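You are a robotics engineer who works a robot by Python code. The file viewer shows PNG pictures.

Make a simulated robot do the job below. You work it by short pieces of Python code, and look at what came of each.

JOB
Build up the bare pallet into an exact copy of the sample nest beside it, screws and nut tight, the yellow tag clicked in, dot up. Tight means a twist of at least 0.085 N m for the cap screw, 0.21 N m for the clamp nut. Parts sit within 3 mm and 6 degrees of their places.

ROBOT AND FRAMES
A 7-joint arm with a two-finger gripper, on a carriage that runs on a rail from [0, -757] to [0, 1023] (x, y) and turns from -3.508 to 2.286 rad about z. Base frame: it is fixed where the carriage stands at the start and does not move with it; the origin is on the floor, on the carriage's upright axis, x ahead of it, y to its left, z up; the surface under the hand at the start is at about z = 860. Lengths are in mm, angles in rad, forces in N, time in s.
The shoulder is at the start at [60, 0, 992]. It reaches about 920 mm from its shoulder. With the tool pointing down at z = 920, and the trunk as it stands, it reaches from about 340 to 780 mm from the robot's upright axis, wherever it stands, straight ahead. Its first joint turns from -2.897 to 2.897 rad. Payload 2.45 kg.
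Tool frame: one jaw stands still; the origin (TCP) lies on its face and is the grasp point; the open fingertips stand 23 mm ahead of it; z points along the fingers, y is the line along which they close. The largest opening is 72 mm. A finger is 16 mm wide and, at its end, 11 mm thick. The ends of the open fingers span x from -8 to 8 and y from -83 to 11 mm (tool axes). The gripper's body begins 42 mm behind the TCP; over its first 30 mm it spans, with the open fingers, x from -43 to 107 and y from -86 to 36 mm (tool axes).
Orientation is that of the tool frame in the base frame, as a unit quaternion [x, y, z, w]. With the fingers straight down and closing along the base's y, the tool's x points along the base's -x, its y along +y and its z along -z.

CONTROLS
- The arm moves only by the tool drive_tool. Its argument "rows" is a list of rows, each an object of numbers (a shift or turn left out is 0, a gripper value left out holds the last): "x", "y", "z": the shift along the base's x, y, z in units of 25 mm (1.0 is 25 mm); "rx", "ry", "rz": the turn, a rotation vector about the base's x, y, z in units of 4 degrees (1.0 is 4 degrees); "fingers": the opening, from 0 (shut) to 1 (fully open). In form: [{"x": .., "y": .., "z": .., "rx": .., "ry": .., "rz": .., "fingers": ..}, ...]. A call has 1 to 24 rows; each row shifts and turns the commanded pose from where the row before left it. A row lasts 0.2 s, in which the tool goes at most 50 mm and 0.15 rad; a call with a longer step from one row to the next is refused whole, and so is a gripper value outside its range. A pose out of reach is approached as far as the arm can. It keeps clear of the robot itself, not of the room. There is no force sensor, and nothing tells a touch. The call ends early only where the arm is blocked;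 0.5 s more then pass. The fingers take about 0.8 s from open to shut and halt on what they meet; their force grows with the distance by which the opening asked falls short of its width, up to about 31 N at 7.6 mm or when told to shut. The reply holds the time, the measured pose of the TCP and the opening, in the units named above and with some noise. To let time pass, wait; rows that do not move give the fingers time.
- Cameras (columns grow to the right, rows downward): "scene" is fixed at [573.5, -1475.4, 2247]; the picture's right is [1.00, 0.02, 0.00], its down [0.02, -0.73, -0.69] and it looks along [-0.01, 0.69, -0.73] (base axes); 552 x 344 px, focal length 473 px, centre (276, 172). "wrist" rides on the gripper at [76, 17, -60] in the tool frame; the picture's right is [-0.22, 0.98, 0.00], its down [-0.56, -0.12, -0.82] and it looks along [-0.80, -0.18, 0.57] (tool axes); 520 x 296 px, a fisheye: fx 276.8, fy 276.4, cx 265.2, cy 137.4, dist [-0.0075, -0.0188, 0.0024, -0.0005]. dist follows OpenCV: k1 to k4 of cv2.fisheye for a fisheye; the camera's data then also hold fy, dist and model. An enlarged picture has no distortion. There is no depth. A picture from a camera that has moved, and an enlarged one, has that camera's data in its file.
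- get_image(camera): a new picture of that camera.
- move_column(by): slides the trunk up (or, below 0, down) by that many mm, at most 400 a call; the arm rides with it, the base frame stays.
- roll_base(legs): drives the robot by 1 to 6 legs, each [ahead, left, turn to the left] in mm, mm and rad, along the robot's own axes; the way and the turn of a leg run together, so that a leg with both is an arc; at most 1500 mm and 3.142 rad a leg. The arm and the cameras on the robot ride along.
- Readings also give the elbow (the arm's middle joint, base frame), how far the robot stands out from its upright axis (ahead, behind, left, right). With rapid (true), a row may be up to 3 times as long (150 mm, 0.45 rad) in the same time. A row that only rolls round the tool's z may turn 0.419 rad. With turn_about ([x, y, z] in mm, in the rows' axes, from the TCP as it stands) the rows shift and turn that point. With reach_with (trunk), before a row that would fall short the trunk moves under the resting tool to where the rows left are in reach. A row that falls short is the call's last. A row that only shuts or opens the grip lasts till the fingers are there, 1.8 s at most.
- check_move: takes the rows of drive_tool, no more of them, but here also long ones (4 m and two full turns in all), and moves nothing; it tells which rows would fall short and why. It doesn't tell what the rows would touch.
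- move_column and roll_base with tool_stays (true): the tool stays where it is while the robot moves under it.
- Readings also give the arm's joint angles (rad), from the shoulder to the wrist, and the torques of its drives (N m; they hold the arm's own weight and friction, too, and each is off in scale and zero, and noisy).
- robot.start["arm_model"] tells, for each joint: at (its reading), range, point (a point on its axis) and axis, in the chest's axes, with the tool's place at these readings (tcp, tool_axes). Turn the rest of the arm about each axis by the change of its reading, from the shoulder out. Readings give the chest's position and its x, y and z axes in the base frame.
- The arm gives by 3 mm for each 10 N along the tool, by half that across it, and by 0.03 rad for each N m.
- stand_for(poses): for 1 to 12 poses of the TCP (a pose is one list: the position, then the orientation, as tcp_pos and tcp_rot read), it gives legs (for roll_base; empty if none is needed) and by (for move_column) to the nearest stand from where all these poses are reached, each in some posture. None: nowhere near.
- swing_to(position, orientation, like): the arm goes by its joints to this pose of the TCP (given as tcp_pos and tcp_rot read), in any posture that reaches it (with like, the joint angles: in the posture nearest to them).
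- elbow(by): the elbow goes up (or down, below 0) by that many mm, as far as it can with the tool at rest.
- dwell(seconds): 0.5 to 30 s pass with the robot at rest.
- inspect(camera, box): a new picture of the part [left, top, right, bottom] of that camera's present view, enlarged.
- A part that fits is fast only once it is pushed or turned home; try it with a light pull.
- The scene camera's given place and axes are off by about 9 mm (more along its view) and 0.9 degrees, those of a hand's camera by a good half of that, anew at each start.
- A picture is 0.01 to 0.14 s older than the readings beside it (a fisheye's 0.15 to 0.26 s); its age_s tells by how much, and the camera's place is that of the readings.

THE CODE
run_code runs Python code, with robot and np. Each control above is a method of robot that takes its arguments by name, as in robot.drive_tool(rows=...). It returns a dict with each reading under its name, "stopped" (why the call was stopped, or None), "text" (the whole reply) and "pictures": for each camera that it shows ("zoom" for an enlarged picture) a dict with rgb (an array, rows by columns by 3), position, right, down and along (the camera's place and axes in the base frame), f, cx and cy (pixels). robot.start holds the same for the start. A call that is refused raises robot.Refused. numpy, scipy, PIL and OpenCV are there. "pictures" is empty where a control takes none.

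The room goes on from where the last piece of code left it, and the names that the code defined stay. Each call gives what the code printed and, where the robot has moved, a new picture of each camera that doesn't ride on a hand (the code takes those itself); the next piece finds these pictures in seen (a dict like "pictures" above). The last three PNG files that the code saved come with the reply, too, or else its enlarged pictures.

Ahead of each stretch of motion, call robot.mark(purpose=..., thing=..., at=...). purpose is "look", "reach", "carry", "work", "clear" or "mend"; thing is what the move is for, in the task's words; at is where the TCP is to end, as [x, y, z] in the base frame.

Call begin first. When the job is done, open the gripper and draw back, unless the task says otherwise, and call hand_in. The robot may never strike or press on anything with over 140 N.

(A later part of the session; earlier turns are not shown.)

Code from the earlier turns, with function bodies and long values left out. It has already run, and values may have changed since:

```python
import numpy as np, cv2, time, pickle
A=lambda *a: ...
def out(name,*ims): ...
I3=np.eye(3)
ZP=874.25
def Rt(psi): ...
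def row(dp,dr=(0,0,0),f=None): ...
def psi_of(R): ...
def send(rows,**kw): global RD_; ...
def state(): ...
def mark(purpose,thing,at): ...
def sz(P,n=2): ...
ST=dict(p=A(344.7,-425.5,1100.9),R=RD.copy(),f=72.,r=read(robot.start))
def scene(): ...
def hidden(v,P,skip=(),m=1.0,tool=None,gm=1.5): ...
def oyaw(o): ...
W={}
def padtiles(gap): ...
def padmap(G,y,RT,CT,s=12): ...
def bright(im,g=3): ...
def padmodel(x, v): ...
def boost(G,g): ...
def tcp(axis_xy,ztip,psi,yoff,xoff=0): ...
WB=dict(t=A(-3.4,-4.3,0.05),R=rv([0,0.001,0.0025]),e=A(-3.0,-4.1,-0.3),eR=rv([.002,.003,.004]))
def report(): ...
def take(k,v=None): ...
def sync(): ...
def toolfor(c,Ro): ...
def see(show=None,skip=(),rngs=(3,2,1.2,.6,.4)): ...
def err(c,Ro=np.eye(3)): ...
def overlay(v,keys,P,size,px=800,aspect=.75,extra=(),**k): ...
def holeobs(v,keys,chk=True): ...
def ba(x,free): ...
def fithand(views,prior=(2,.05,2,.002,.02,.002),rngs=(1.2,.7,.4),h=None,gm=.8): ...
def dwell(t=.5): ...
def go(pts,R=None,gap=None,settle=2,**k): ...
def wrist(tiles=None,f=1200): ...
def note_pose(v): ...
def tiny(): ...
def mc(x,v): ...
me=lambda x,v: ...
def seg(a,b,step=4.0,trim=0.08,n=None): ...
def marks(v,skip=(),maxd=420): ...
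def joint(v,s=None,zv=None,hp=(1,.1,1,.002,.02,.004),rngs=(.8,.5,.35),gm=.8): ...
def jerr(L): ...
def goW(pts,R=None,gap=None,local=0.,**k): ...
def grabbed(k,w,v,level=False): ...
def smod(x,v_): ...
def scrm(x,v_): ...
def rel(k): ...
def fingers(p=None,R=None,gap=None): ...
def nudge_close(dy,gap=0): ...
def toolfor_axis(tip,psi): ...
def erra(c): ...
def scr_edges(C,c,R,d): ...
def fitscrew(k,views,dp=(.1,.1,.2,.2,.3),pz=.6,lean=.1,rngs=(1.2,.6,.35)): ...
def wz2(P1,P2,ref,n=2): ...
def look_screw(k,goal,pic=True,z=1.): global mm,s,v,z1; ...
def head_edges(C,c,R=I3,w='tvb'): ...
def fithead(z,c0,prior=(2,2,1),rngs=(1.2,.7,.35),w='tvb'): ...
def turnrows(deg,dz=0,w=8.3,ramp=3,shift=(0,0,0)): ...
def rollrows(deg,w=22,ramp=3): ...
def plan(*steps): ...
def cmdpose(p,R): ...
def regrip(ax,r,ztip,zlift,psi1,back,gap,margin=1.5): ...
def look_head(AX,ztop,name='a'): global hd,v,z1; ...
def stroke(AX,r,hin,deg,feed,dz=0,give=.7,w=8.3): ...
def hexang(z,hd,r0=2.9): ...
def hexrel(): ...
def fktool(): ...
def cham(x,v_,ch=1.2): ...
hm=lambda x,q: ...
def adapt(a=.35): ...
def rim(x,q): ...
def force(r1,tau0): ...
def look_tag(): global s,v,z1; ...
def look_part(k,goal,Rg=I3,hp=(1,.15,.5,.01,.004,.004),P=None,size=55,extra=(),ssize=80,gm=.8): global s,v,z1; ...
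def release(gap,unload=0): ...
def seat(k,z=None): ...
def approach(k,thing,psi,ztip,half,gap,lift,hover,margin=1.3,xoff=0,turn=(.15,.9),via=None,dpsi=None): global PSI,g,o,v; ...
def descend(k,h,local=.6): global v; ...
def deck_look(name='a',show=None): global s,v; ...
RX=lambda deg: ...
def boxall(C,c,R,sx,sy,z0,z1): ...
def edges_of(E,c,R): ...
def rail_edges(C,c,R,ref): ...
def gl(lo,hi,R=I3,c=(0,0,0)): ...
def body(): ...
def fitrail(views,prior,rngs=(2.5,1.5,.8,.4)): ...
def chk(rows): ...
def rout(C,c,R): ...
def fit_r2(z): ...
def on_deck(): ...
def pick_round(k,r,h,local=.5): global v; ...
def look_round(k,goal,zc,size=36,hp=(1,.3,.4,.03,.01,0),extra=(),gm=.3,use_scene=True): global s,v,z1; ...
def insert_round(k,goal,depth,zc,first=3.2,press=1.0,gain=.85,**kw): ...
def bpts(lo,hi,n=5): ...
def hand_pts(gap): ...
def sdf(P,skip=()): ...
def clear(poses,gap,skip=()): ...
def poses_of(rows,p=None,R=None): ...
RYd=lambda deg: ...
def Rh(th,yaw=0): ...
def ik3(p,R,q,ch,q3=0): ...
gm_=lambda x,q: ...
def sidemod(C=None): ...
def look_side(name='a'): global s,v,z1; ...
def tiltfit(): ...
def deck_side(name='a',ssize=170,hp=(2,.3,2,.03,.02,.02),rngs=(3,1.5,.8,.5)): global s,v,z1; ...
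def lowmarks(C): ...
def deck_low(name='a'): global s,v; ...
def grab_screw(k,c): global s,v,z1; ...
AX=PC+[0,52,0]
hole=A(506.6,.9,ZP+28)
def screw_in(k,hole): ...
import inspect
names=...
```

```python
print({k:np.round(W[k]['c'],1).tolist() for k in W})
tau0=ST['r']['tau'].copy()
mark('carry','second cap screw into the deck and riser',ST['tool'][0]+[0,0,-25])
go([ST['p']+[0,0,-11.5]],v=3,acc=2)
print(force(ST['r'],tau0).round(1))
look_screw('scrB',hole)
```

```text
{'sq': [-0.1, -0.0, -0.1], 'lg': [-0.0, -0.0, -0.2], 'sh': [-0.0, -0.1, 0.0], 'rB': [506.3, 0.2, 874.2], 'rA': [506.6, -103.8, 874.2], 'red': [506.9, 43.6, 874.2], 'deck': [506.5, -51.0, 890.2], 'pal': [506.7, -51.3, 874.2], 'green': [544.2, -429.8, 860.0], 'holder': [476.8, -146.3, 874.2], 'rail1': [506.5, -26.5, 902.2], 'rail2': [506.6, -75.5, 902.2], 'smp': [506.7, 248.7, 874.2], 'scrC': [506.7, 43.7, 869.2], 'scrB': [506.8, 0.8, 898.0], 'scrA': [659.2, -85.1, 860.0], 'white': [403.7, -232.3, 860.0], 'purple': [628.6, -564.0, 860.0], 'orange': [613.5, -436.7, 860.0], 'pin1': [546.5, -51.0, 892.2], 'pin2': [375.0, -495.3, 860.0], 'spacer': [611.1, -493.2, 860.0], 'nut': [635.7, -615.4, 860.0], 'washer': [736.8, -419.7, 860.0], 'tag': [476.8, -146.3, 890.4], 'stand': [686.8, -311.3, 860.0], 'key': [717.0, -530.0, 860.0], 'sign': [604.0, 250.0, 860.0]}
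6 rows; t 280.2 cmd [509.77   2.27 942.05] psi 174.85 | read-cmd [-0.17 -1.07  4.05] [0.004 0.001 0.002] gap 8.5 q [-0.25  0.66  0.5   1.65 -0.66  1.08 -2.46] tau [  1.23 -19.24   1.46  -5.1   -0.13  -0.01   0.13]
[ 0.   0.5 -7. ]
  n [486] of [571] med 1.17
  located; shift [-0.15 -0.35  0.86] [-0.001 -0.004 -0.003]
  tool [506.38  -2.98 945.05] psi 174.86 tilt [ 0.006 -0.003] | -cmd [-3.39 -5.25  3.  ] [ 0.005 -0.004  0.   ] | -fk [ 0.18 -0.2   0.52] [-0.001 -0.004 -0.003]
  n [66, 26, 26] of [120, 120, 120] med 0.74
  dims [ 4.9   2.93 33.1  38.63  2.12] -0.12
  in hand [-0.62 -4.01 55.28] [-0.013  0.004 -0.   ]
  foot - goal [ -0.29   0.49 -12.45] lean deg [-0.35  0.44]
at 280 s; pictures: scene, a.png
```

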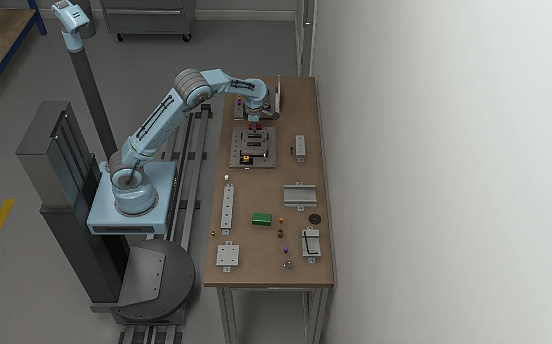

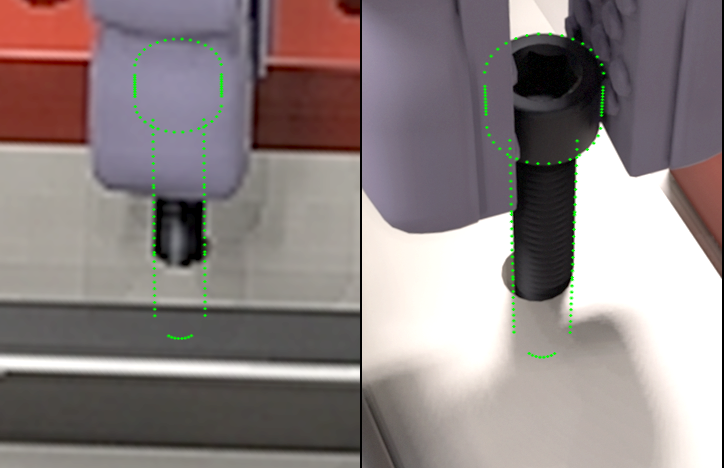

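```python
p0=ST['p'].copy()
send([row([0,-.3,2.2]),row([0.05,-.6,.4]),row([0,-.4,-.6]),row([0,0,-1.5]),row([0,0,0]),row([0,0,0])]); state()
print(force(ST['r'],tau0).round(1))
look_screw('scrB',hole)
```

```text
t 281.5 cmd [509.82   0.97 942.55] psi 174.85 | read-cmd [ 0.08 -0.77 -0.25] [ 0.002  0.001 -0.   ] gap 8.5 q [-0.25  0.66  0.49  1.66 -0.66  1.08 -2.45] tau [  1.23 -22.32   2.81  -6.36   0.01  -0.14   0.05]
[-0.9  0.7 -0.8]
  n [497] of [579] med 1.16
  located; shift [ 0.29 -0.01  0.44] [-0.    -0.003 -0.004]
  tool [506.36  -4.11 942.46] psi 174.80 tilt [ 0.002 -0.003] | -cmd [-3.46 -5.08 -0.09] [ 0.002 -0.003 -0.001] | -fk [0.57 0.27 0.24] [-0.    -0.003 -0.004]
  n [58, 19, 19] of [120, 120, 120] med 0.82
  dims [ 4.9   2.93 33.09 38.64  2.12] -0.14
  in hand [-0.63 -3.87 55.08] [-0.016 -0.003 -0.   ]
  foot - goal [ -0.37  -0.98 -14.86] lean deg [0.12 0.76]
at 282 s; pictures: scene, a.png
```

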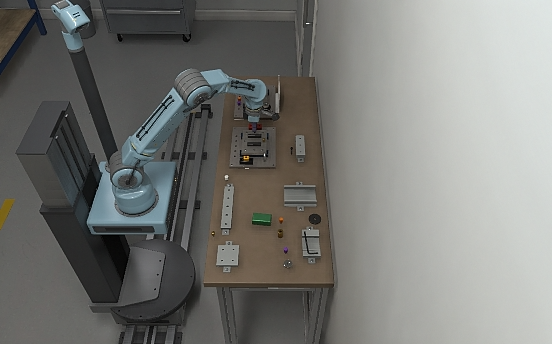

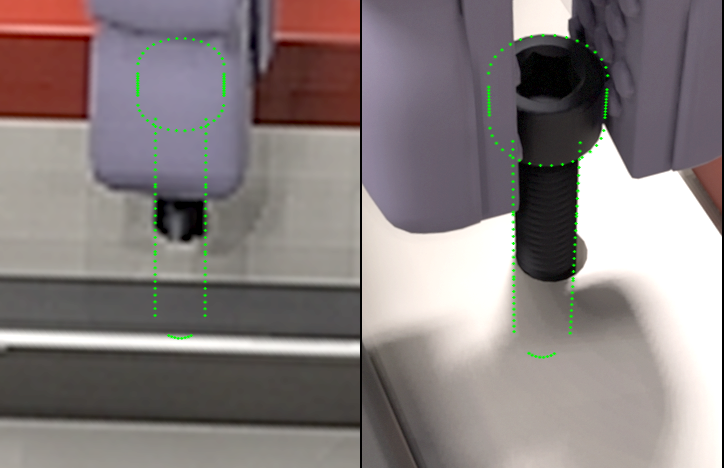

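```python
p0=ST['p'].copy()
go([p0+[.2,.55,-3],p0+[.25,.6,-15.0]],v=4,acc=2,rad=1)
print(force(ST['r'],tau0).round(1))
look_screw('scrB',hole)
```

```text
6 rows; t 283.2 cmd [510.07   1.57 927.55] psi 174.85 | read-cmd [-1.17 -0.07  1.65] [-0.     0.002 -0.   ] gap 8.5 q [-0.25  0.68  0.49  1.66 -0.67  1.04 -2.43] tau [ -0.42 -22.36   3.59  -6.67   0.34  -0.07  -0.02]
[-1.5  3.3 -0.8]
  n [486] of [534] med 1.24
  located; shift [0.13 0.64 0.98] [-0.001 -0.004 -0.   ]
  tool [506.46  -3.42 929.32] psi 174.86 tilt [ 0.001 -0.003] | -cmd [-3.61 -4.99  1.77] [ 0.    -0.003  0.   ] | -fk [0.39 0.6  0.65] [-0.001 -0.004 -0.   ]
  n [31, 0, 0] of [120, 120, 120] med 0.44
  dims [ 4.9   2.93 33.09 38.64  2.12] 0.0
  in hand [-0.42 -3.26 54.5 ] [-0.021 -0.01  -0.   ]
  foot - goal [ -0.11  -1.01 -27.43] lean deg [0.54 1.14]
at 283 s; pictures: scene, a.png
```

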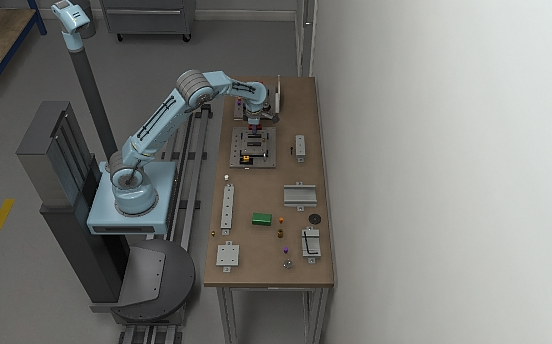

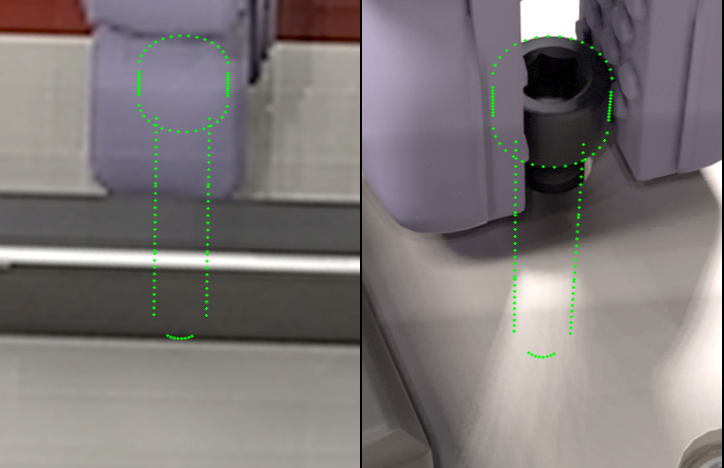

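```python
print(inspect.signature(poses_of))
for k in ['rail1','red','deck','rail2','holder','tag']: print(k,W[k]['c'].round(1),[np.round(b,1).tolist() if not isinstance(b,(tuple,list)) else [np.round(x,1).tolist() for x in b] for b in W[k]['boxes']])
for ps in range(180,-181,-45):
    p=tcp(AX,ZP+29.5,ps,4.2); print(ps,clear([(p,Rt(ps))],8.5,skip=('scrB','deck')))
tiny()
```

```text
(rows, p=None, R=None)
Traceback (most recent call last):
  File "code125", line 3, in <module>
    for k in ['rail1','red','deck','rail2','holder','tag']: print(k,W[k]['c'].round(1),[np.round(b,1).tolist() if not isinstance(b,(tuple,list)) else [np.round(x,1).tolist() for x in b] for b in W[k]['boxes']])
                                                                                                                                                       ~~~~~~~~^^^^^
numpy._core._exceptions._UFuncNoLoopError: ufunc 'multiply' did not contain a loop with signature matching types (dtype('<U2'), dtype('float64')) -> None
at 283 s; pictures: none, as the robot has not moved
```

```python
for k in ['rail1','red','deck','rail2','holder','tag']: print(k,W[k]['c'].round(1),W[k]['boxes'])
for ps in range(180,-181,-45):
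    p=tcp(AX,ZP+29.5,ps,4.2); print(ps,clear([(p,Rt(ps))],8.5,skip=('scrB','deck')))
tiny()
```

```text
rail1 [506.5 -26.5 902.2] [(0, 0, 55.9, 11.95, 0.1, 10, 'vb'), (0, 0, 53, 9, 0, 12, '')]
red [506.9  43.6 874.2] [(0, 0, 55.7, 23.8, 0.1, 27.85, 'tvb')]
deck [506.5 -51.  890.2] [(0, 0, 100, 136, 0, 12, 'tvb')]
rail2 [506.6 -75.5 902.2] [(0, 0, 55.9, 11.95, 0.1, 10, 'vb'), (0, 0, 53, 9, 0, 12, '')]
holder [ 476.8 -146.3  874.2] [(0, 0, 53.8, 23.8, 0.1, 15.9, 'tvb'), (0, 0, 26, 22, 16, 20.5, '')]
tag [ 476.8 -146.3  890.4] [(0, 0, 20, 16, 5, 13, '')]
  clearance {'fix': (6.0, 'rail1', 0), 'mov': (15.5, 'rB', 0), 'block': (54.5, 'rail1', 0), 'ring': (82.5, 'rail1', 0), 'cam': (75.1, 'pin1', 0), 'wrist': (139.2, 'rail1', 0)}
180 None
  clearance {'fix': (4.8, 'rail1', 0), 'mov': (13.8, 'pal', 0), 'block': (54.5, 'rail1', 0), 'ring': (82.5, 'rail1', 0), 'cam': (68.5, 'rail2', 0), 'wrist': (139.5, 'rail1', 0)}
135 None
  clearance {'fix': (13.2, 'rail1', 0), 'mov': (13.2, 'rail1', 0), 'block': (54.5, 'rail1', 0), 'ring': (82.5, 'rail1', 0), 'cam': (68.5, 'rail2', 0), 'wrist': (140.0, 'rail1', 0)}
90 None
  clearance {'fix': (13.9, 'pal', 0), 'mov': (4.7, 'rail1', 0), 'block': (54.5, 'rail1', 0), 'ring': (82.5, 'rail1', 0), 'cam': (78.4, 'rail1', 0), 'wrist': (141.6, 'rail1', 0)}
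45 None
  clearance {'fix': (15.5, 'rB', 0), 'mov': (5.9, 'rail1', 0), 'block': (54.5, 'rail2', 0), 'ring': (82.5, 'rail1', 0), 'cam': (88.8, 'rail1', 0), 'wrist': (140.5, 'rail1', 0)}
0 None
  clearance {'fix': (13.9, 'pal', 0), 'mov': (4.7, 'rail1', 0), 'block': (54.5, 'rail1', 0), 'ring': (82.5, 'rail1', 0), 'cam': (82.6, 'red', 0), 'wrist': (139.9, 'rail1', 0)}
-45 None
  clearance {'fix': (13.2, 'rail1', 0), 'mov': (13.2, 'rail1', 0), 'block': (54.5, 'rail1', 0), 'ring': (82.5, 'rail1', 0), 'cam': (66.4, 'smp', 0), 'wrist': (139.9, 'rail1', 0)}
-90 None
  clearance {'fix': (4.8, 'rail1', 0), 'mov': (13.8, 'pal', 0), 'block': (54.5, 'rail1', 0), 'ring': (82.5, 'rail1', 0), 'cam': (87.7, 'red', 0), 'wrist': (139.5, 'rail1', 0)}
-135 None
  clearance {'fix': (6.0, 'rail1', 0), 'mov': (15.5, 'rB', 0), 'block': (54.5, 'rail1', 0), 'ring': (82.5, 'rail1', 0), 'cam': (75.1, 'pin1', 0), 'wrist': (139.2, 'rail1', 0)}
-180 None
at 283 s; pictures: a.png
```

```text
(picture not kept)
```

```python
mark('work','second cap screw: turn it in clockwise',tcp(AX,ZP+31,-178,4.2))
h=A(-.3,-4.1,19); rows=turnrows(-352,-0.7,shift=(0,0.1,-1.0))
for i in range(0,len(rows),23):
    part=rows[i:i+23]+([row([0,0,0])]*2 if i+23>=len(rows) else [])
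    if len(part)>24: 
        ok=send(part[:24],turn_about=(ST['R']@h).tolist()); 
    else: ok=send(part,turn_about=(ST['R']@h).tolist())
    state()
    if not ok: break
ST['held']=None; W['scrB']['cyls']=[]
hin=look_head(AX,37.7); hexrel()
```

```text
t 288.2 cmd [510.19   9.9  926.19] psi -5.25 | read-cmd [ 0.11 -0.9   0.81] [ 0.004 -0.004 -0.003] gap 8.5 q [-0.79  0.66 -0.3   1.65 -0.02  1.01  0.22] tau [ -0.31 -21.21  -1.68  -4.36   0.21   0.67   0.11]
t 293.0 cmd [510.64   1.7  925.85] psi -177.15 | read-cmd [-0.54 -1.3   1.45] [ 0.002  0.004 -0.008] gap 8.5 q [-1.24  0.95 -1.14  1.66  0.54  1.39  2.56] tau [ -0.99 -23.97  -7.49  -5.98   0.85   0.5    0.02]
  n [568] of [609] med 1.28
  located; shift [-0.17  0.81  0.67] [-0.007 -0.012  0.005]
  tool [507.12  -3.59 927.19] psi -177.23 tilt [-0.003 -0.007] | -cmd [-3.52 -5.3   1.35] [-0.003 -0.008 -0.001] | -fk [ 0.45  0.01 -0.33] [-0.007 -0.012  0.005]
  n [12] of [52] med 0.9
  head top - axis [-0.15 -0.17 36.57] in hand [-0.52 -4.18 19.35] tips 29.94
  hex world 4.2, against tool 1.5 (strength 2.9)
at 293 s; pictures: scene, a.png
```

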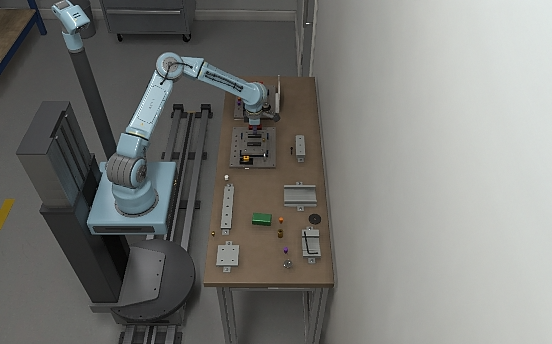

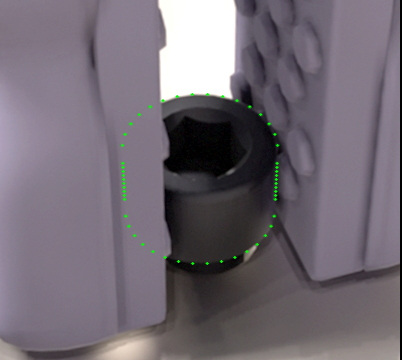

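```python
regrip(AX,4.9,ZP+29.0,ZP+42,178,355,15,margin=2.0)
hin=look_head(AX,36.8); hexrel()
```

```text
t 293.6 cmd [510.64   1.7  925.85] psi -177.15 | read-cmd [-0.54 -1.6   1.45] [-0.002  0.001 -0.006] gap 15.2 q [-1.24  0.95 -1.15  1.66  0.54  1.39  2.56] tau [ -1.49 -23.18  -6.41  -6.2    0.95   0.63  -0.05]
27 rows t 299.9 cmd [510.05  -0.95 926.19] psi 177.92 | read-cmd [-0.15  0.15  0.51] [ 0.003 -0.001  0.   ] gap 15.2 q [-0.25  0.68  0.49  1.67 -0.67  1.03 -2.48] tau [  0.98 -22.94   2.29  -6.31   0.02  -0.09   0.07]
  n [518] of [562] med 1.27
  located; shift [-0.26  0.89  0.8 ] [-0.001 -0.004 -0.002]
  tool [506.2   -5.52 927.14] psi 177.85 tilt [ 0.002 -0.005] | -cmd [-3.85 -4.57  0.95] [ 0.005 -0.006 -0.001] | -fk [0.04 0.94 0.46] [-0.001 -0.004 -0.002]
  n [32] of [52] med 0.52
  head top - axis [-0.25 -0.17 36.47] in hand [-0.09 -5.97 19.44] tips 29.89
  hex world 2.2, against tool 4.3 (strength 1.8)
at 300 s; pictures: scene, a.png
```

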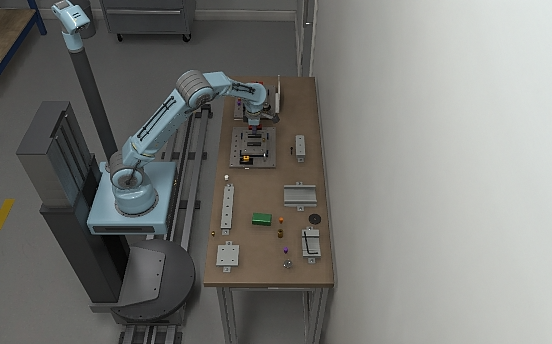

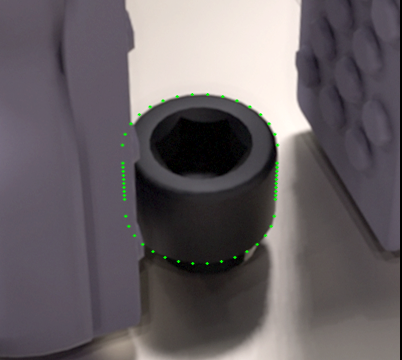

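```python
stroke(AX,4.9,hin,356,1.0,dz=.5)
hin=look_head(AX,35.6); hexrel()
```

```text
closed: [0.19 2.74 0.5 ] t 300.9 cmd [510.24   1.8  926.69] psi 177.92 | read-cmd [ 0.46 -2.8  -0.59] [-0.001  0.002 -0.002] gap 8.5 q [-0.26  0.69  0.49  1.66 -0.68  1.05 -2.48] tau [ -1.01 -22.56   4.63  -6.67   0.42  -0.49   0.  ]
t 305.9 cmd [510.5   10.1  926.18] psi -4.22 | read-cmd [ 0.3  -2.   -0.68] [-0.003 -0.001 -0.006] gap 8.5 q [-0.8   0.66 -0.32  1.65 -0.02  1.02  0.2 ] tau [ -1.85 -24.19  -1.04  -7.95   0.53   0.27   0.03]
t 310.8 cmd [510.53   1.81 925.69] psi -178.08 | read-cmd [ 0.67 -1.81  1.21] [ 0.005 -0.    -0.005] gap 8.5 q [-1.24  0.96 -1.16  1.66  0.55  1.4   2.56] tau [ -0.05 -24.84  -9.09  -5.86   0.88   0.33   0.08]
  n [542] of [584] med 1.26
  located; shift [0.54 0.46 0.31] [-0.005 -0.005  0.   ]
  tool [507.3   -3.66 926.27] psi -178.39 tilt [-0.003 -0.003] | -cmd [-3.22 -5.46  0.58] [-0.    -0.003 -0.005] | -fk [ 0.82  0.17 -0.13] [-0.005 -0.005  0.   ]
  n [12] of [52] med 0.65
  head top - axis [-0.18 -0.23 35.56] in hand [-0.74 -4.17 19.45] tips 29.02
  hex world 7.9, against tool 6.3 (strength 2.4)
at 311 s; pictures: scene, a.png
```

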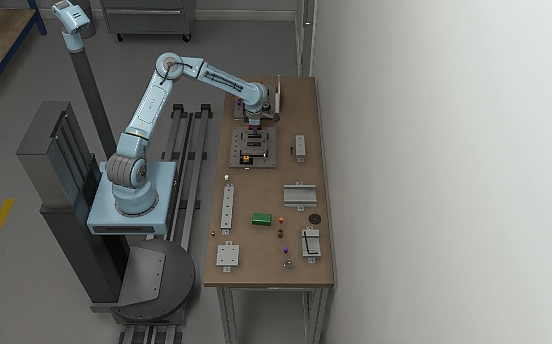

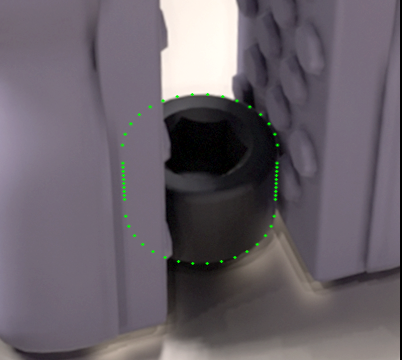

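```python
regrip(AX,4.9,ZP+29.0,ZP+42,178,355,15,margin=2.0)
hin=look_head(AX,35.5,'b'); hexrel()
tips=ST['tool'][0][2]-23-ZP; assert abs(hin[0])<2 and -8<hin[1]<-4.8
stroke(AX,4.9,hin,356,1.0,dz=float(np.clip(30.5-tips,-1.5,1.5)))
hin=look_head(AX,34.6); hexrel()
```

```text
t 311.5 cmd [510.53   1.81 925.69] psi -178.08 | read-cmd [-0.53 -1.41  1.51] [-0.001 -0.001 -0.009] gap 15.3 q [-1.24  0.96 -1.16  1.66  0.55  1.4   2.57] tau [ -1.4  -23.89  -7.32  -6.5    0.93   0.62   0.22]
27 rows t 317.8 cmd [510.05  -0.95 926.19] psi 177.92 | read-cmd [-0.05 -0.95  2.21] [ 0.004 -0.001 -0.004] gap 15.3 q [-0.24  0.68  0.49  1.67 -0.67  1.04 -2.48] tau [  1.7  -23.48   2.68  -6.87  -0.04   0.03  -0.07]
  n [520] of [568] med 1.24
  located; shift [-0.03 -0.08 -0.81] [-0.001 -0.002 -0.005]
  tool [505.81  -6.17 928.19] psi 177.64 tilt [ 0.002 -0.004] | -cmd [-4.24 -5.23  2.  ] [ 0.005 -0.004 -0.005] | -fk [ 0.19  0.2  -0.95] [-0.001 -0.002 -0.005]
  n [34] of [52] med 0.56
  head top - axis [-0.26 -0.27 35.44] in hand [ 0.27 -6.54 21.52] tips 30.94
  hex world 4.2, against tool 6.5 (strength 1.9)
closed: [-0.17  2.76 -0.44] t 319.3 cmd [509.88   1.82 925.75] psi 177.92 | read-cmd [-1.88 -0.32  2.75] [-0.009  0.002 -0.006] gap 8.5 q [-0.27  0.68  0.46  1.66 -0.66  1.05 -2.49] tau [ -0.18 -22.46   4.06  -7.29   0.45  -0.56  -0.01]
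t 324.3 cmd [510.85  10.07 925.24] psi -4.22 | read-cmd [ 0.05 -0.77  1.86] [-0.003 -0.005 -0.006] gap 8.5 q [-0.8   0.66 -0.33  1.65 -0.02  1.01  0.19] tau [ -1.98 -22.78  -0.57  -6.     0.68   0.63   0.1 ]
t 329.1 cmd [510.17   1.8  924.75] psi -178.08 | read-cmd [ 0.23 -0.6   2.75] [ 0.001  0.002 -0.005] gap 8.5 q [-1.25  0.98 -1.19  1.66  0.56  1.43  2.54] tau [ -0.53 -23.34  -8.    -6.08   0.7    0.45   0.05]
  n [556] of [600] med 1.28
  located; shift [ 0.38  0.94 -0.32] [-0.    -0.003  0.003]
  tool [506.49  -3.64 927.55] psi -178.30 tilt [-0.004  0.002] | -cmd [-3.68 -5.44  2.8 ] [-0.001  0.002 -0.004] | -fk [ 0.52  0.69 -0.57] [-0.    -0.003  0.003]
  n [12] of [52] med 0.89
  head top - axis [-0.18 -0.2  34.56] in hand [ 0.18 -4.18 21.73] tips 30.3
  hex world 9.0, against tool 7.3 (strength 2.7)
at 329 s; pictures: scene, b.png, a.png
```

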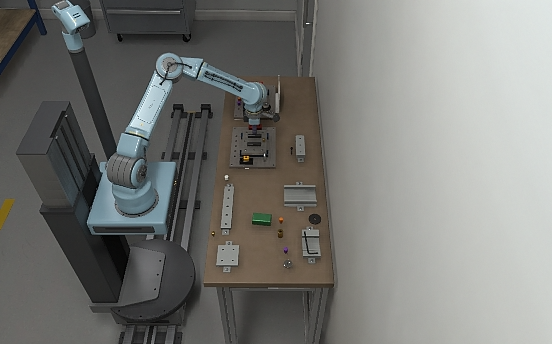

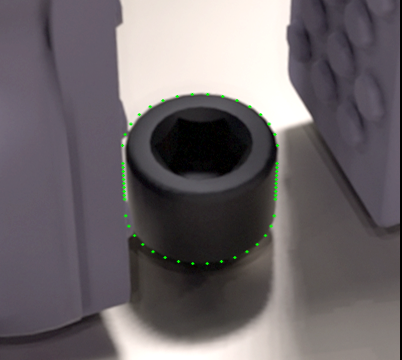

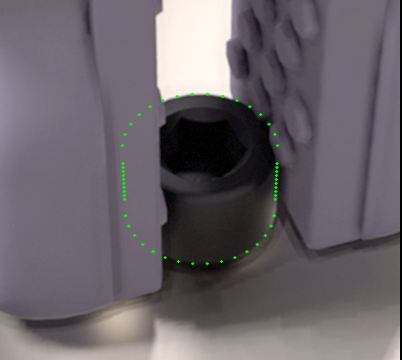

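```python
regrip(AX,4.9,ZP+28.7,ZP+42,178,355,15,margin=2.0)
hin=look_head(AX,34.5,'b'); hexrel()
tips=ST['tool'][0][2]-23-ZP; assert abs(hin[0])<2 and -8<hin[1]<-4.8
stroke(AX,4.9,hin,356,0.9,dz=float(np.clip(29.9-tips,-1.5,1.5)))
hin=look_head(AX,33.6); hexrel()
```

```text
t 329.7 cmd [510.17   1.8  924.75] psi -178.08 | read-cmd [-0.07 -0.9   2.85] [-0.004  0.003 -0.007] gap 15.2 q [-1.25  0.98 -1.19  1.66  0.55  1.43  2.54] tau [  0.14 -23.42  -7.52  -6.79   0.82   0.43  -0.01]
27 rows t 335.9 cmd [510.05  -0.95 925.89] psi 177.92 | read-cmd [-0.75 -0.65  0.11] [-0.002 -0.005 -0.008] gap 15.2 q [-0.26  0.67  0.46  1.67 -0.65  1.04 -2.49] tau [  0.85 -22.88   2.65  -6.34   0.08  -0.13  -0.01]
  n [521] of [564] med 1.17
  located; shift [0.2 0.1 0.4] [-0.002 -0.004 -0.003]
  tool [506.49  -5.81 928.6 ] psi 177.52 tilt [-0.003 -0.005] | -cmd [-3.56 -4.86  2.7 ] [-0.    -0.006 -0.007] | -fk [0.52 0.18 0.04] [-0.002 -0.004 -0.003]
  n [32] of [52] med 0.47
  head top - axis [-0.25 -0.25 34.47] in hand [-0.44 -6.28 22.86] tips 31.35
  hex world 6.2, against tool 8.6 (strength 1.9)
closed: [ 0.54  2.74 -1.45] t 337.1 cmd [510.59   1.8  924.45] psi 177.92 | read-cmd [ 0.01 -2.5   2.95] [-0.004 -0.003 -0.008] gap 8.3 q [-0.27  0.68  0.46  1.66 -0.66  1.04 -2.49] tau [  0.18 -23.24   2.99  -6.87   0.27  -0.1    0.08]
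t 342.1 cmd [510.14  10.11 923.98] psi -4.22 | read-cmd [-0.54 -0.61  2.42] [ 0.001 -0.001 -0.006] gap 8.3 q [-0.81  0.66 -0.33  1.65 -0.    1.01  0.19] tau [ -0.19 -25.28  -3.16  -7.72   0.17   0.27   0.02]
t 347.0 cmd [510.88   1.83 923.55] psi -178.08 | read-cmd [ 0.32 -1.73  2.85] [-0.009  0.005 -0.007] gap 8.3 q [-1.25  0.99 -1.19  1.66  0.55  1.44  2.54] tau [ -2.33 -27.62  -9.17  -7.75   1.17   0.93   0.08]
  n [549] of [605] med 1.29
  located; shift [ 0.6   0.05 -0.68] [-0.    -0.003 -0.003]
  tool [507.88  -3.52 926.15] psi -178.49 tilt [-0.01   0.003] | -cmd [-3.   -5.35  2.6 ] [-0.007  0.003 -0.007] | -fk [ 0.83  0.28 -0.88] [-0.    -0.003 -0.003]
  n [10] of [52] med 0.87
  head top - axis [ 0.06  0.09 33.57] in hand [-0.94 -4.52 21.29] tips 28.9
  hex world 16.8, against tool 15.3 (strength 2.3)
at 347 s; pictures: scene, b.png, a.png
```

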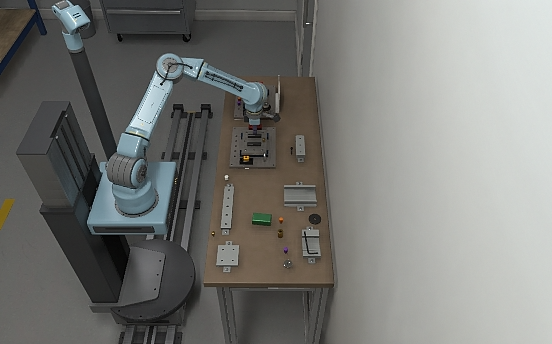

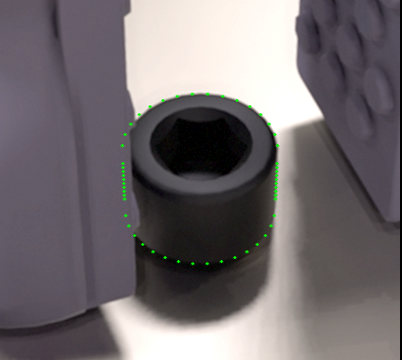

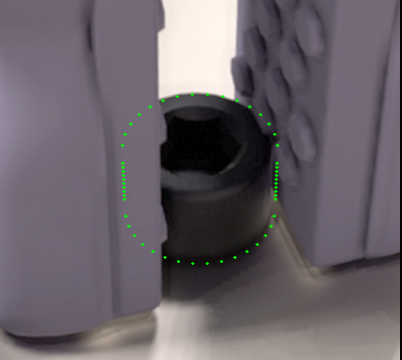

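```python
clear([(tcp(AX,ZP+29,0,6.9),Rt(0))],14,skip=('scrB','deck'))
regrip(AX,4.9,ZP+28.7,ZP+42,0,178,14,margin=1.8)
hin=look_head(AX,33.6,'b'); a0=hexrel()
```

```text
clearance {'fix': (13.2, 'red', 0), 'mov': (3.1, 'rail1', 0), 'block': (54.0, 'rail2', 0), 'ring': (82.0, 'rail1', 0), 'cam': (89.4, 'rail1', 0), 'wrist': (140.5, 'rail1', 0)}
t 347.8 cmd [510.88   1.83 923.55] psi -178.08 | read-cmd [ 0.72 -0.43  5.25] [-0.004  0.001 -0.011] gap 13.8 q [-1.25  0.98 -1.2   1.66  0.56  1.44  2.54] tau [ -1.68 -24.28  -7.12  -5.73   1.     0.77   0.04]
21 rows t 352.5 cmd [510.29  12.65 925.89] psi -0.08 | read-cmd [-1.29 -0.75  5.11] [ 0.004  0.003 -0.007] gap 13.8 q [-0.8   0.66 -0.31  1.64 -0.02  1.02  0.13] tau [  1.09 -24.02  -2.26  -6.69  -0.08   0.11   0.15]
  n [618] of [681] med 1.25
  located; shift [-0.43  0.13  0.03] [ 0.002 -0.001 -0.   ]
  tool [504.98   8.13 930.33] psi -0.16 tilt [0.009 0.001] | -cmd [-5.31 -4.52  4.44] [ 0.007  0.001 -0.001] | -fk [-0.4   0.24  0.03] [ 0.002 -0.001 -0.   ]
  n [36] of [52] med 1.04
  head top - axis [ 0.03 -0.35 33.39] in hand [-1.78 -8.04 25.61] tips 33.08
  hex world 6.3, against tool 6.5 (strength 3.5)
at 353 s; pictures: scene, b.png
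```

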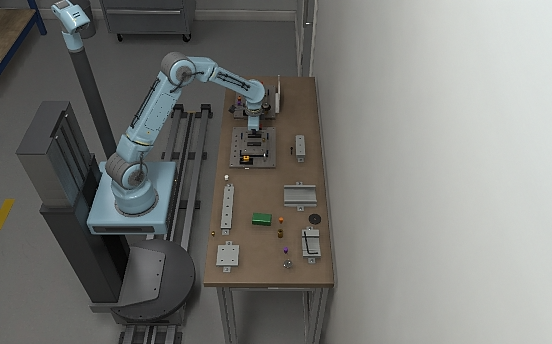

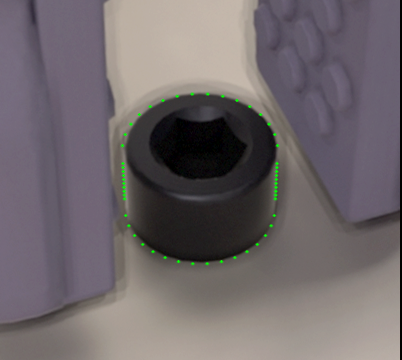

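```python
go([ST['p']+[1.3,-1.6,-3.7]],acc=2,settle=3)
hin=look_head(AX,33.5,'b'); a0=hexrel()
```

```text
3 rows; t 353.8 cmd [511.59  11.05 922.19] psi -0.08 | read-cmd [-0.59 -0.95  4.81] [ 0.004  0.003 -0.007] gap 13.8 q [-0.79  0.67 -0.31  1.64 -0.02  1.02  0.12] tau [  0.87 -23.17  -2.89  -6.96  -0.07   0.    -0.01]
  n [554] of [609] med 1.24
  located; shift [-0.51 -0.34  0.32] [ 0.002 -0.001  0.002]
  tool [507.07   5.78 926.51] psi -0.15 tilt [0.009 0.001] | -cmd [-4.52 -5.27  4.32] [ 0.007  0.002 -0.001] | -fk [-0.42 -0.11  0.35] [ 0.002 -0.001  0.002]
  n [32] of [52] med 1.24
  head top - axis [ 0.01 -0.17 33.5 ] in hand [ 0.33 -5.49 21.71] tips 29.26
  hex world 3.6, against tool 3.7 (strength 3.9)
at 354 s; pictures: scene, b.png
```

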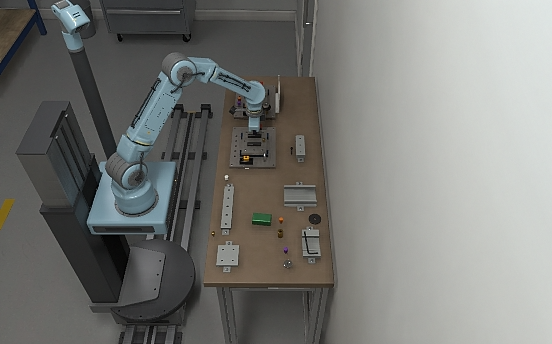

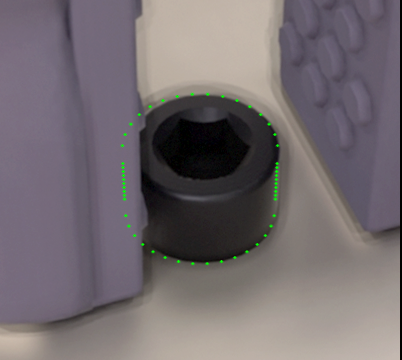

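```python
stroke(AX,4.9,hin,80,0.1,dz=0,w=6)
hin=look_head(AX,33.5,'b'); hexrel()
def twist(deg,dz=0,w=6):
    h=A(hin[0],-4.2,hin[2]); send(turnrows(-deg,dz,w=w)+[row([0,0,0])]*2,turn_about=(ST['R']@h).tolist()); state()
twist(40)
hin=look_head(AX,33.5,'a'); hexrel()
```

```text
closed: [-0.98 -0.96  0.  ] t 355.5 cmd [510.61  10.1  922.19] psi -0.08 | read-cmd [-0.51 -2.2   4.01] [ 0.004  0.003 -0.007] gap 8.5 q [-0.79  0.66 -0.31  1.65 -0.02  1.01  0.12] tau [ -0.6  -22.93  -0.99  -7.45   0.19   0.13   0.13]
t 359.2 cmd [514.43   6.35 922.09] psi -80.08 | read-cmd [-0.23  1.05  3.61] [-0.001  0.004 -0.005] gap 8.5 q [-1.04  0.76 -0.72  1.64  0.28  1.14  1.21] tau [  0.56 -22.76  -5.15  -6.37   0.27   0.3    0.12]
  n [643] of [727] med 1.02
  located; shift [-0.4   0.85 -0.08] [-0.002 -0.003  0.009]
  tool [510.3    3.65 926.29] psi -79.63 tilt [0. 0.] | -cmd [-4.13 -2.7   4.2 ] [0.    0.003 0.008] | -fk [0.47 0.67 0.02] [-0.002 -0.003  0.009]
  n [11] of [52] med 0.54
  head top - axis [ 0.02 -0.06 33.44] in hand [-2.35 -4.07 21.6 ] tips 29.04
  hex world 45.3, against tool 5.0 (strength 1.9)
t 361.5 cmd [515.52   3.28 922.09] psi -120.08 | read-cmd [-1.22  0.52  3.71] [ 0.003  0.005 -0.   ] gap 8.8 q [-1.13  0.84 -0.91  1.64  0.4   1.23  1.75] tau [  1.32 -22.98  -6.3   -5.68   0.16  -0.04   0.11]
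  n [538] of [619] med 1.05
  located; shift [ 0.32  0.76 -0.13] [-0.002 -0.002  0.   ]
  tool [511.4   -0.01 926.22] psi -119.96 tilt [0.001 0.001] | -cmd [-4.12 -3.29  4.12] [0.003 0.003 0.002] | -fk [ 0.43  0.64 -0.13] [-0.002 -0.002  0.   ]
  n [12] of [52] med 1.08
  head top - axis [-0.05  0.17 33.29] in hand [-1.65 -4.52 21.68] tips 28.97
  hex world 48.3, against tool 48.3 (strength 3.7)
at 362 s; pictures: scene, b.png, a.png
```

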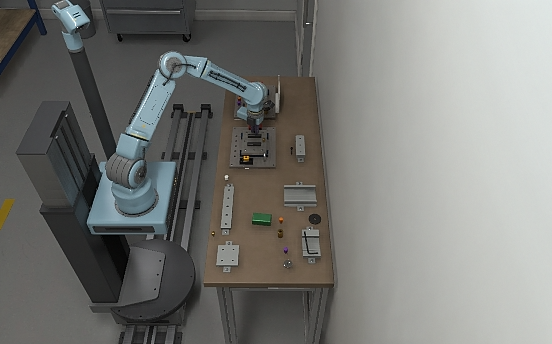

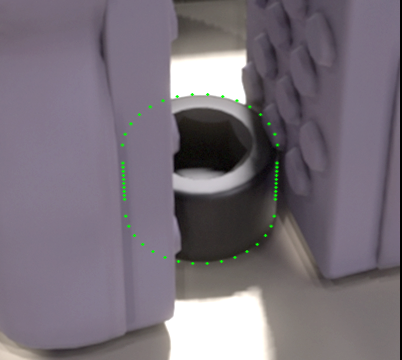

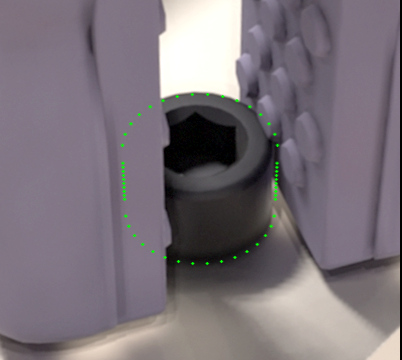

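```python
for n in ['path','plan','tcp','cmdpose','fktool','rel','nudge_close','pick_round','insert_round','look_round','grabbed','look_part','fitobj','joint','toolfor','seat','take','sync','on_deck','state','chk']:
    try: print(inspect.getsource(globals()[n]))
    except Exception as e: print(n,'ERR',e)
import os; print(os.listdir('.'))
tiny()
```

```text
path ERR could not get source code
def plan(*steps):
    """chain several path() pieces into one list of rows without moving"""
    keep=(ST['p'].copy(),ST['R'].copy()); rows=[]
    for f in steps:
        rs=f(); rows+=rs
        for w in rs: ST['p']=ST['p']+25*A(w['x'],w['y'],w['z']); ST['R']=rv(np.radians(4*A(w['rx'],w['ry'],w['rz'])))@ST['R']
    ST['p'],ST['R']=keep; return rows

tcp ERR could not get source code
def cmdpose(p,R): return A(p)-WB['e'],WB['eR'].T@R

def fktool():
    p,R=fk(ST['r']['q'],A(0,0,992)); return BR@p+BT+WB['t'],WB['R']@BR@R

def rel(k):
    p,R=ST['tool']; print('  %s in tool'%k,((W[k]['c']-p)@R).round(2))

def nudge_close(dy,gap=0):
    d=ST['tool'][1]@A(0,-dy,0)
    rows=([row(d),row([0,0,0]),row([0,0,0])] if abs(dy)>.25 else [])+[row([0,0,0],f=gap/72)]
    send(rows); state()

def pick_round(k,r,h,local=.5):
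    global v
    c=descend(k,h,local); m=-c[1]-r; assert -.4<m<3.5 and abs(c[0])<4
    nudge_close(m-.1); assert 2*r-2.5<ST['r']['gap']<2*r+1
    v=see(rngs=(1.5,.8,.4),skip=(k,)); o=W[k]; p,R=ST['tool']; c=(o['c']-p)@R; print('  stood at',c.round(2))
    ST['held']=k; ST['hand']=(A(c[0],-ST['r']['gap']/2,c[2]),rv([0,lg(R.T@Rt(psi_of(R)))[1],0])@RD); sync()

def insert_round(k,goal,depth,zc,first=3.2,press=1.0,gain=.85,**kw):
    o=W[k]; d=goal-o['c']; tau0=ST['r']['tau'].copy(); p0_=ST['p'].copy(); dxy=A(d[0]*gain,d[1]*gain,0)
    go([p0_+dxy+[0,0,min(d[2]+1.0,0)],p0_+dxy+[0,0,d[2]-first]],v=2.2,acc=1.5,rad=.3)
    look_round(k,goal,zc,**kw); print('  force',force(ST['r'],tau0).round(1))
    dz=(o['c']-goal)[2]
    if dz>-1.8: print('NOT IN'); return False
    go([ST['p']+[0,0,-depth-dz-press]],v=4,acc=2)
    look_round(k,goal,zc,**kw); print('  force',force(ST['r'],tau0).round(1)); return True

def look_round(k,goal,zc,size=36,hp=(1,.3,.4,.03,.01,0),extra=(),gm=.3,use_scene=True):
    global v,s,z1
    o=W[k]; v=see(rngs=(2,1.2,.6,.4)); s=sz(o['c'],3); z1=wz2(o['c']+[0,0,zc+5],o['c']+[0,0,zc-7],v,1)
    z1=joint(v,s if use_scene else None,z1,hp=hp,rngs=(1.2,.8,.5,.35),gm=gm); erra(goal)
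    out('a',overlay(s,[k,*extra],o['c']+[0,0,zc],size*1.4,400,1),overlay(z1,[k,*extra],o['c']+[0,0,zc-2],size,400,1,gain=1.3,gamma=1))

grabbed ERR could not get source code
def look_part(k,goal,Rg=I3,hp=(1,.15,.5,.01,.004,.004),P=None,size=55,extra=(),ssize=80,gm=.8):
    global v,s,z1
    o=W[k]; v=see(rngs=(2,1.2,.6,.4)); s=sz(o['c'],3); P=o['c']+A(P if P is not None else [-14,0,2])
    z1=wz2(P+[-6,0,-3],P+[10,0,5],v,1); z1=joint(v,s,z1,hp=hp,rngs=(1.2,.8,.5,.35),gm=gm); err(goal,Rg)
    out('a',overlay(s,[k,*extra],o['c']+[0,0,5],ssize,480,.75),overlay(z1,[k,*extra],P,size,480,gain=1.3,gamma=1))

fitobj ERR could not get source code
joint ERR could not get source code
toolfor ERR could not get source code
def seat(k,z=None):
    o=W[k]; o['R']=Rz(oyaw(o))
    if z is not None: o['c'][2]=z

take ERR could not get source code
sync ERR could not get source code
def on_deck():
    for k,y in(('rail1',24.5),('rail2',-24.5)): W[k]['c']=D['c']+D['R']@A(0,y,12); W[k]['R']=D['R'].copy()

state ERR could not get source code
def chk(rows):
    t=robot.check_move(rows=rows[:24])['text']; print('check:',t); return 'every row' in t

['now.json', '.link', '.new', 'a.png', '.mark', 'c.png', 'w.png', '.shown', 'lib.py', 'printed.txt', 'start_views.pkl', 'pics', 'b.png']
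at 362 s; pictures: a.png
```

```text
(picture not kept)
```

```python
t=open('lib.py').read()
import re
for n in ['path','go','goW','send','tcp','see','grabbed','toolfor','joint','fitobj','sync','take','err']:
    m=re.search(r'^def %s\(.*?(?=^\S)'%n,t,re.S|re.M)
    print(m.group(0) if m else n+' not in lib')
tiny()
```

```text
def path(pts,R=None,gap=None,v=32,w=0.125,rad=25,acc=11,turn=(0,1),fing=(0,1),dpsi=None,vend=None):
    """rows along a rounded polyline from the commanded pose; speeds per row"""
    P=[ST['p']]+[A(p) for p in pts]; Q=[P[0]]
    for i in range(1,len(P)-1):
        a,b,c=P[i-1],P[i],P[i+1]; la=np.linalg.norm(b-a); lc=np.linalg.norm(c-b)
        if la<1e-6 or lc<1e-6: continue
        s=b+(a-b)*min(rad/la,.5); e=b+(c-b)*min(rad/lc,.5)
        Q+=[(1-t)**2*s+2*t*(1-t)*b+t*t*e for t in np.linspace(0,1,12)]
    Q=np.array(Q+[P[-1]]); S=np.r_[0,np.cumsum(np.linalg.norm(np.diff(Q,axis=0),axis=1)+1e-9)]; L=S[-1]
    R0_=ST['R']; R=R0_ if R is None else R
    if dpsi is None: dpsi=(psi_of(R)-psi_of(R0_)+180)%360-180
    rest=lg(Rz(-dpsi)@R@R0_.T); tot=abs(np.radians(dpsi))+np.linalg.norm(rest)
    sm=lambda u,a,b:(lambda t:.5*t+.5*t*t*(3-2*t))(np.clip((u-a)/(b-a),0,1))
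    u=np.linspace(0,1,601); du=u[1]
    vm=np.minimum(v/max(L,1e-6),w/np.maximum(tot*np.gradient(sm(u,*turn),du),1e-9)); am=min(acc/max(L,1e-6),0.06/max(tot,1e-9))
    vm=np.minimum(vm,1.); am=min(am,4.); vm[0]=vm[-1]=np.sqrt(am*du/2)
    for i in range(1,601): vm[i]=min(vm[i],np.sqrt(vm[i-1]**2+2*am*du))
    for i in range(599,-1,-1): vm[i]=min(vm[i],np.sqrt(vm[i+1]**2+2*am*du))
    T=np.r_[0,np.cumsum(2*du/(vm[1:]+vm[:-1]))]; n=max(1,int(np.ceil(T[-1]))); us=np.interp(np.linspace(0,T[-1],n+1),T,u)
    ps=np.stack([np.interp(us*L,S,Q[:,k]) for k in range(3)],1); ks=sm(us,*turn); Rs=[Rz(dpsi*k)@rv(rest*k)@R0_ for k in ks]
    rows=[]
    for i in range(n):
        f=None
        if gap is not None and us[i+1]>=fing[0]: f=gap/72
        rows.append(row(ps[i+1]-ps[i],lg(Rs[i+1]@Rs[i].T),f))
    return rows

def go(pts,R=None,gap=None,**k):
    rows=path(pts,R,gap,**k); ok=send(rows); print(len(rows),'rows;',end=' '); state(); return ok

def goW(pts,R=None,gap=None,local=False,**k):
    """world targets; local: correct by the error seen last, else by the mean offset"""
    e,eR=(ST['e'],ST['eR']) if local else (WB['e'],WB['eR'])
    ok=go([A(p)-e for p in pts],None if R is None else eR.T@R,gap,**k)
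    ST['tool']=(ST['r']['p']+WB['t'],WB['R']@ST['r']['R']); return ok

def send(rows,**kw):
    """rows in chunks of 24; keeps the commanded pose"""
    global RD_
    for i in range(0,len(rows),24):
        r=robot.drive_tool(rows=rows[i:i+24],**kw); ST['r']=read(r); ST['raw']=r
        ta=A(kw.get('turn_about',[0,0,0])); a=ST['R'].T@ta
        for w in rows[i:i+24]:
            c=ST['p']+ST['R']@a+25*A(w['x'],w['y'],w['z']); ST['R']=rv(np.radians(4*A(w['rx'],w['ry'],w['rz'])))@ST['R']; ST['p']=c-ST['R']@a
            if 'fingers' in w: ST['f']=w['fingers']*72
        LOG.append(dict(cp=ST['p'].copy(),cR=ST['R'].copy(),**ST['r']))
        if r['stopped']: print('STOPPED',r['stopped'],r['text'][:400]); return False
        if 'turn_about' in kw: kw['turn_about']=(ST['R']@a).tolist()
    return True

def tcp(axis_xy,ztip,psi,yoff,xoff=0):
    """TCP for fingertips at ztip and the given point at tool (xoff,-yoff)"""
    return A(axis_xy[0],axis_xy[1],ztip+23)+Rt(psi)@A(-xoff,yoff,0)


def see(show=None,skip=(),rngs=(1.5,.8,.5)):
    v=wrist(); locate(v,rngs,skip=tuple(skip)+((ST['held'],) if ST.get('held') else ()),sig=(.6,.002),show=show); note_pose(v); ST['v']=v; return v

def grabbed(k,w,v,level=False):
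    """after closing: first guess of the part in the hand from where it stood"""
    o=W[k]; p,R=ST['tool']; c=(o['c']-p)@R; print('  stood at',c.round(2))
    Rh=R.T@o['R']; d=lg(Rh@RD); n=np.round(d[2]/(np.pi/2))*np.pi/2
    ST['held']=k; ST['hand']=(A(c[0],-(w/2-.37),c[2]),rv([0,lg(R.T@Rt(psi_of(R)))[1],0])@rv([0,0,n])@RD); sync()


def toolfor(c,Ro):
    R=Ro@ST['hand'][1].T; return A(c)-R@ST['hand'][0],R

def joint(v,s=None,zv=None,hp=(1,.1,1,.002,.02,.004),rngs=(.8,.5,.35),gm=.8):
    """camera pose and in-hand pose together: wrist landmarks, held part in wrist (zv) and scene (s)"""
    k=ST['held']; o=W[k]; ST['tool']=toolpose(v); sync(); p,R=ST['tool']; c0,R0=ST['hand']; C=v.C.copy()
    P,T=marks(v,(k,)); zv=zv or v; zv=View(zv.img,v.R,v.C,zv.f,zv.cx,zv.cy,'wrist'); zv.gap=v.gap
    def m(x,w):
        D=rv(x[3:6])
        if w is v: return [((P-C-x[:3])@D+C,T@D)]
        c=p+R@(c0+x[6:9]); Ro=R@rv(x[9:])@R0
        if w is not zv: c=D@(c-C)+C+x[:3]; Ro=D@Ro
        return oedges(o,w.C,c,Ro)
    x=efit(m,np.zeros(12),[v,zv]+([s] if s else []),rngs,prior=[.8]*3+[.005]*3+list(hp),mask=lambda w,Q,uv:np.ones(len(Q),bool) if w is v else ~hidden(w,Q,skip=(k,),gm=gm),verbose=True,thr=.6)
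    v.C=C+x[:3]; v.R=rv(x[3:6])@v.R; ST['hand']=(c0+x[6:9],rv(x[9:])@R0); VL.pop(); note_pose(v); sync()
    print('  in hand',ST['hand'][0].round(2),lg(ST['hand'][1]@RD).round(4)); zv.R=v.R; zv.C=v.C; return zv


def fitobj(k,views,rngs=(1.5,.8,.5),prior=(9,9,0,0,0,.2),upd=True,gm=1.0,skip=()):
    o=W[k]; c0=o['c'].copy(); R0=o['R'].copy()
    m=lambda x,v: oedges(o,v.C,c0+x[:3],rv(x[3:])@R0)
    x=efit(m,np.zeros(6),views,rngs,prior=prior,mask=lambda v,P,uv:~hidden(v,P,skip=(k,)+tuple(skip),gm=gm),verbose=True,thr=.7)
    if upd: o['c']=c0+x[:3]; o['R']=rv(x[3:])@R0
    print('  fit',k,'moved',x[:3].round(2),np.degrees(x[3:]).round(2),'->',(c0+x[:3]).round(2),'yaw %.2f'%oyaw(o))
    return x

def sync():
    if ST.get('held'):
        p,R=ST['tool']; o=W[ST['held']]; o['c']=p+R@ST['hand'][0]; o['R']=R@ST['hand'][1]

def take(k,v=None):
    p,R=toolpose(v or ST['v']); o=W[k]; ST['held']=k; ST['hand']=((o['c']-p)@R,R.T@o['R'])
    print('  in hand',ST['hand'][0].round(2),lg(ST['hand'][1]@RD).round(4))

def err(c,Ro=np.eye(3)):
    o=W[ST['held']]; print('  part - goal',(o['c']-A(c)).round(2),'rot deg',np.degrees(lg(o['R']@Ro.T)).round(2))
at 362 s; pictures: a.png
```

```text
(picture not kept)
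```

```python
print(W['scrC']['cyls'],W['scrA']['cyls'],W['scrC']['c'])
for k in ['pin2','white','purple','orange','spacer','nut','washer','green']: print(k,W[k]['c'].round(2),W[k].get('cyls'),W[k]['boxes'])
s=sz(W['scrA']['c']+[0,0,20],3)
a=overlay(s,['scrA'],W['scrA']['c']+[0,0,20],110,420,1,gain=1.2,gamma=.8)
s2=sz(W['orange']['c']+[0,-60,10],1)
S0=scene()
out('a',a,overlay(S0,['green','orange','spacer','purple','nut','washer','pin2','white'],A(560,-440,870),480,700,.6))
```

```text
[(0, 0, 4.95, 33.1, 38.7, '')] [(0, 0, 4.96, 33.1, 38.8, 'tvb'), (0, 0, 2.9, 1.5, 16, 'v'), (0, 0, 2.9, 16, 31, 'v')] [506.69  43.67 869.2 ]
pin2 [ 374.95 -495.32  860.  ] [(0, 0, 5.95, 10.1, 22, 'tvb')] []
white [ 403.72 -232.26  860.  ] [(0, 0, 6.93, 9.05, 24.1, 'tvb')] []
purple [ 628.62 -564.02  860.  ] [(0, 0, 6.93, 9.05, 24.1, 'tvb')] []
orange [ 613.48 -436.71  860.  ] [(0, 0, 6.93, 9.05, 24.1, 'tvb')] []
spacer [ 611.09 -493.19  860.  ] [(0, 0, 9.95, 0, 27.4, 'tv')] []
nut [ 635.67 -615.39  860.  ] [(0, 0, 13.95, 4.5, 14.7, '')] []
washer [ 736.8  -419.68  860.  ] [(0, 0, 23.5, 0.7, 6, '')] []
green [ 544.2  -429.75  860.  ] [] [(0, 0, 66.8, 35.6, 0.2, 24, 'v'), (0, 0, 63.6, 32.4, 0, 26, '')]
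at 362 s; pictures: a.png
```

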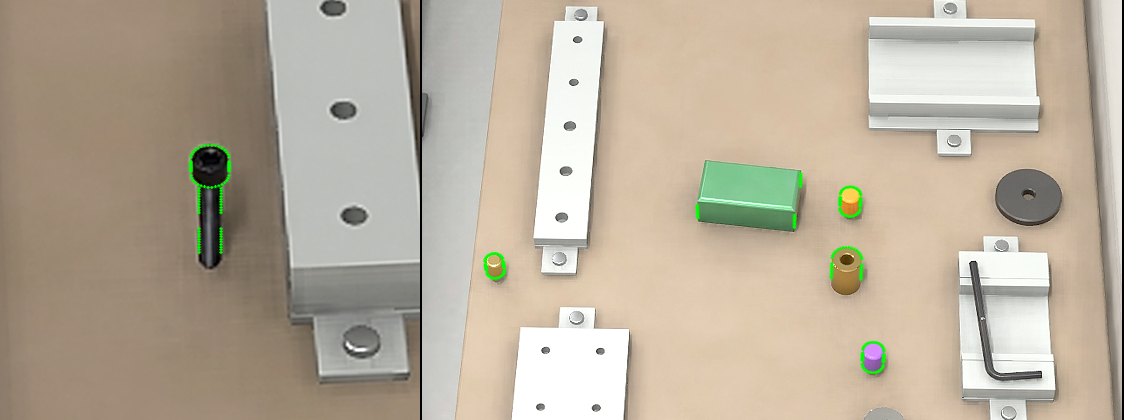

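```python
W['scrB']['c']=A(AX[0],AX[1],ZP-5.2); W['scrB']['R']=I3.copy(); W['scrB']['cyls']=[(0,0,4.95,33.1,38.7,'')]
mark('clear','second cap screw',ST['tool'][0]+[0,0,10])
release(15); WB['e'][2]=4.0
approach('scrA','third cap screw',80,891.8,4.9,17,936,11,margin=1.2,turn=(.08,.95),dpsi=200)
```

```text
t 362.1 cmd [515.52   3.28 922.09] psi -120.08 | read-cmd [-0.92  0.32  3.71] [ 0.003  0.005 -0.   ] gap 14.8 q [-1.13  0.84 -0.91  1.64  0.4   1.23  1.75] tau [  0.22 -22.78  -6.05  -5.4    0.11   0.1    0.01]
34 rows; t 369.7 cmd [656.84 -78.73 921.8 ] psi 79.92 | read-cmd [-0.24  1.93  4.7 ] [-0.001  0.004 -0.001] gap 16.6 q [-0.31  0.86  0.06  1.21 -0.4   1.27 -1.36] tau [  0.8  -28.02  -0.41  -7.79  -0.07  -0.14   0.11]
  n [454] of [503] med 0.98
  located; shift [-0.47  0.04  0.1 ] [ 0.    -0.001 -0.   ]
  tool [652.46 -82.09 926.28] psi 79.86 tilt [-0.001  0.003] | -cmd [-4.37 -3.36  4.48] [ 0.002  0.002 -0.001] | -fk [-0.4   0.03  0.14] [ 0.    -0.001 -0.   ]
  scrA in tool [ 1.65 -7.36 66.26]
  e [-3.87 -4.61  4.17] [0.002 0.    0.001] t [-3.8  -5.89  0.16]
at 370 s; pictures: scene, b.png
```

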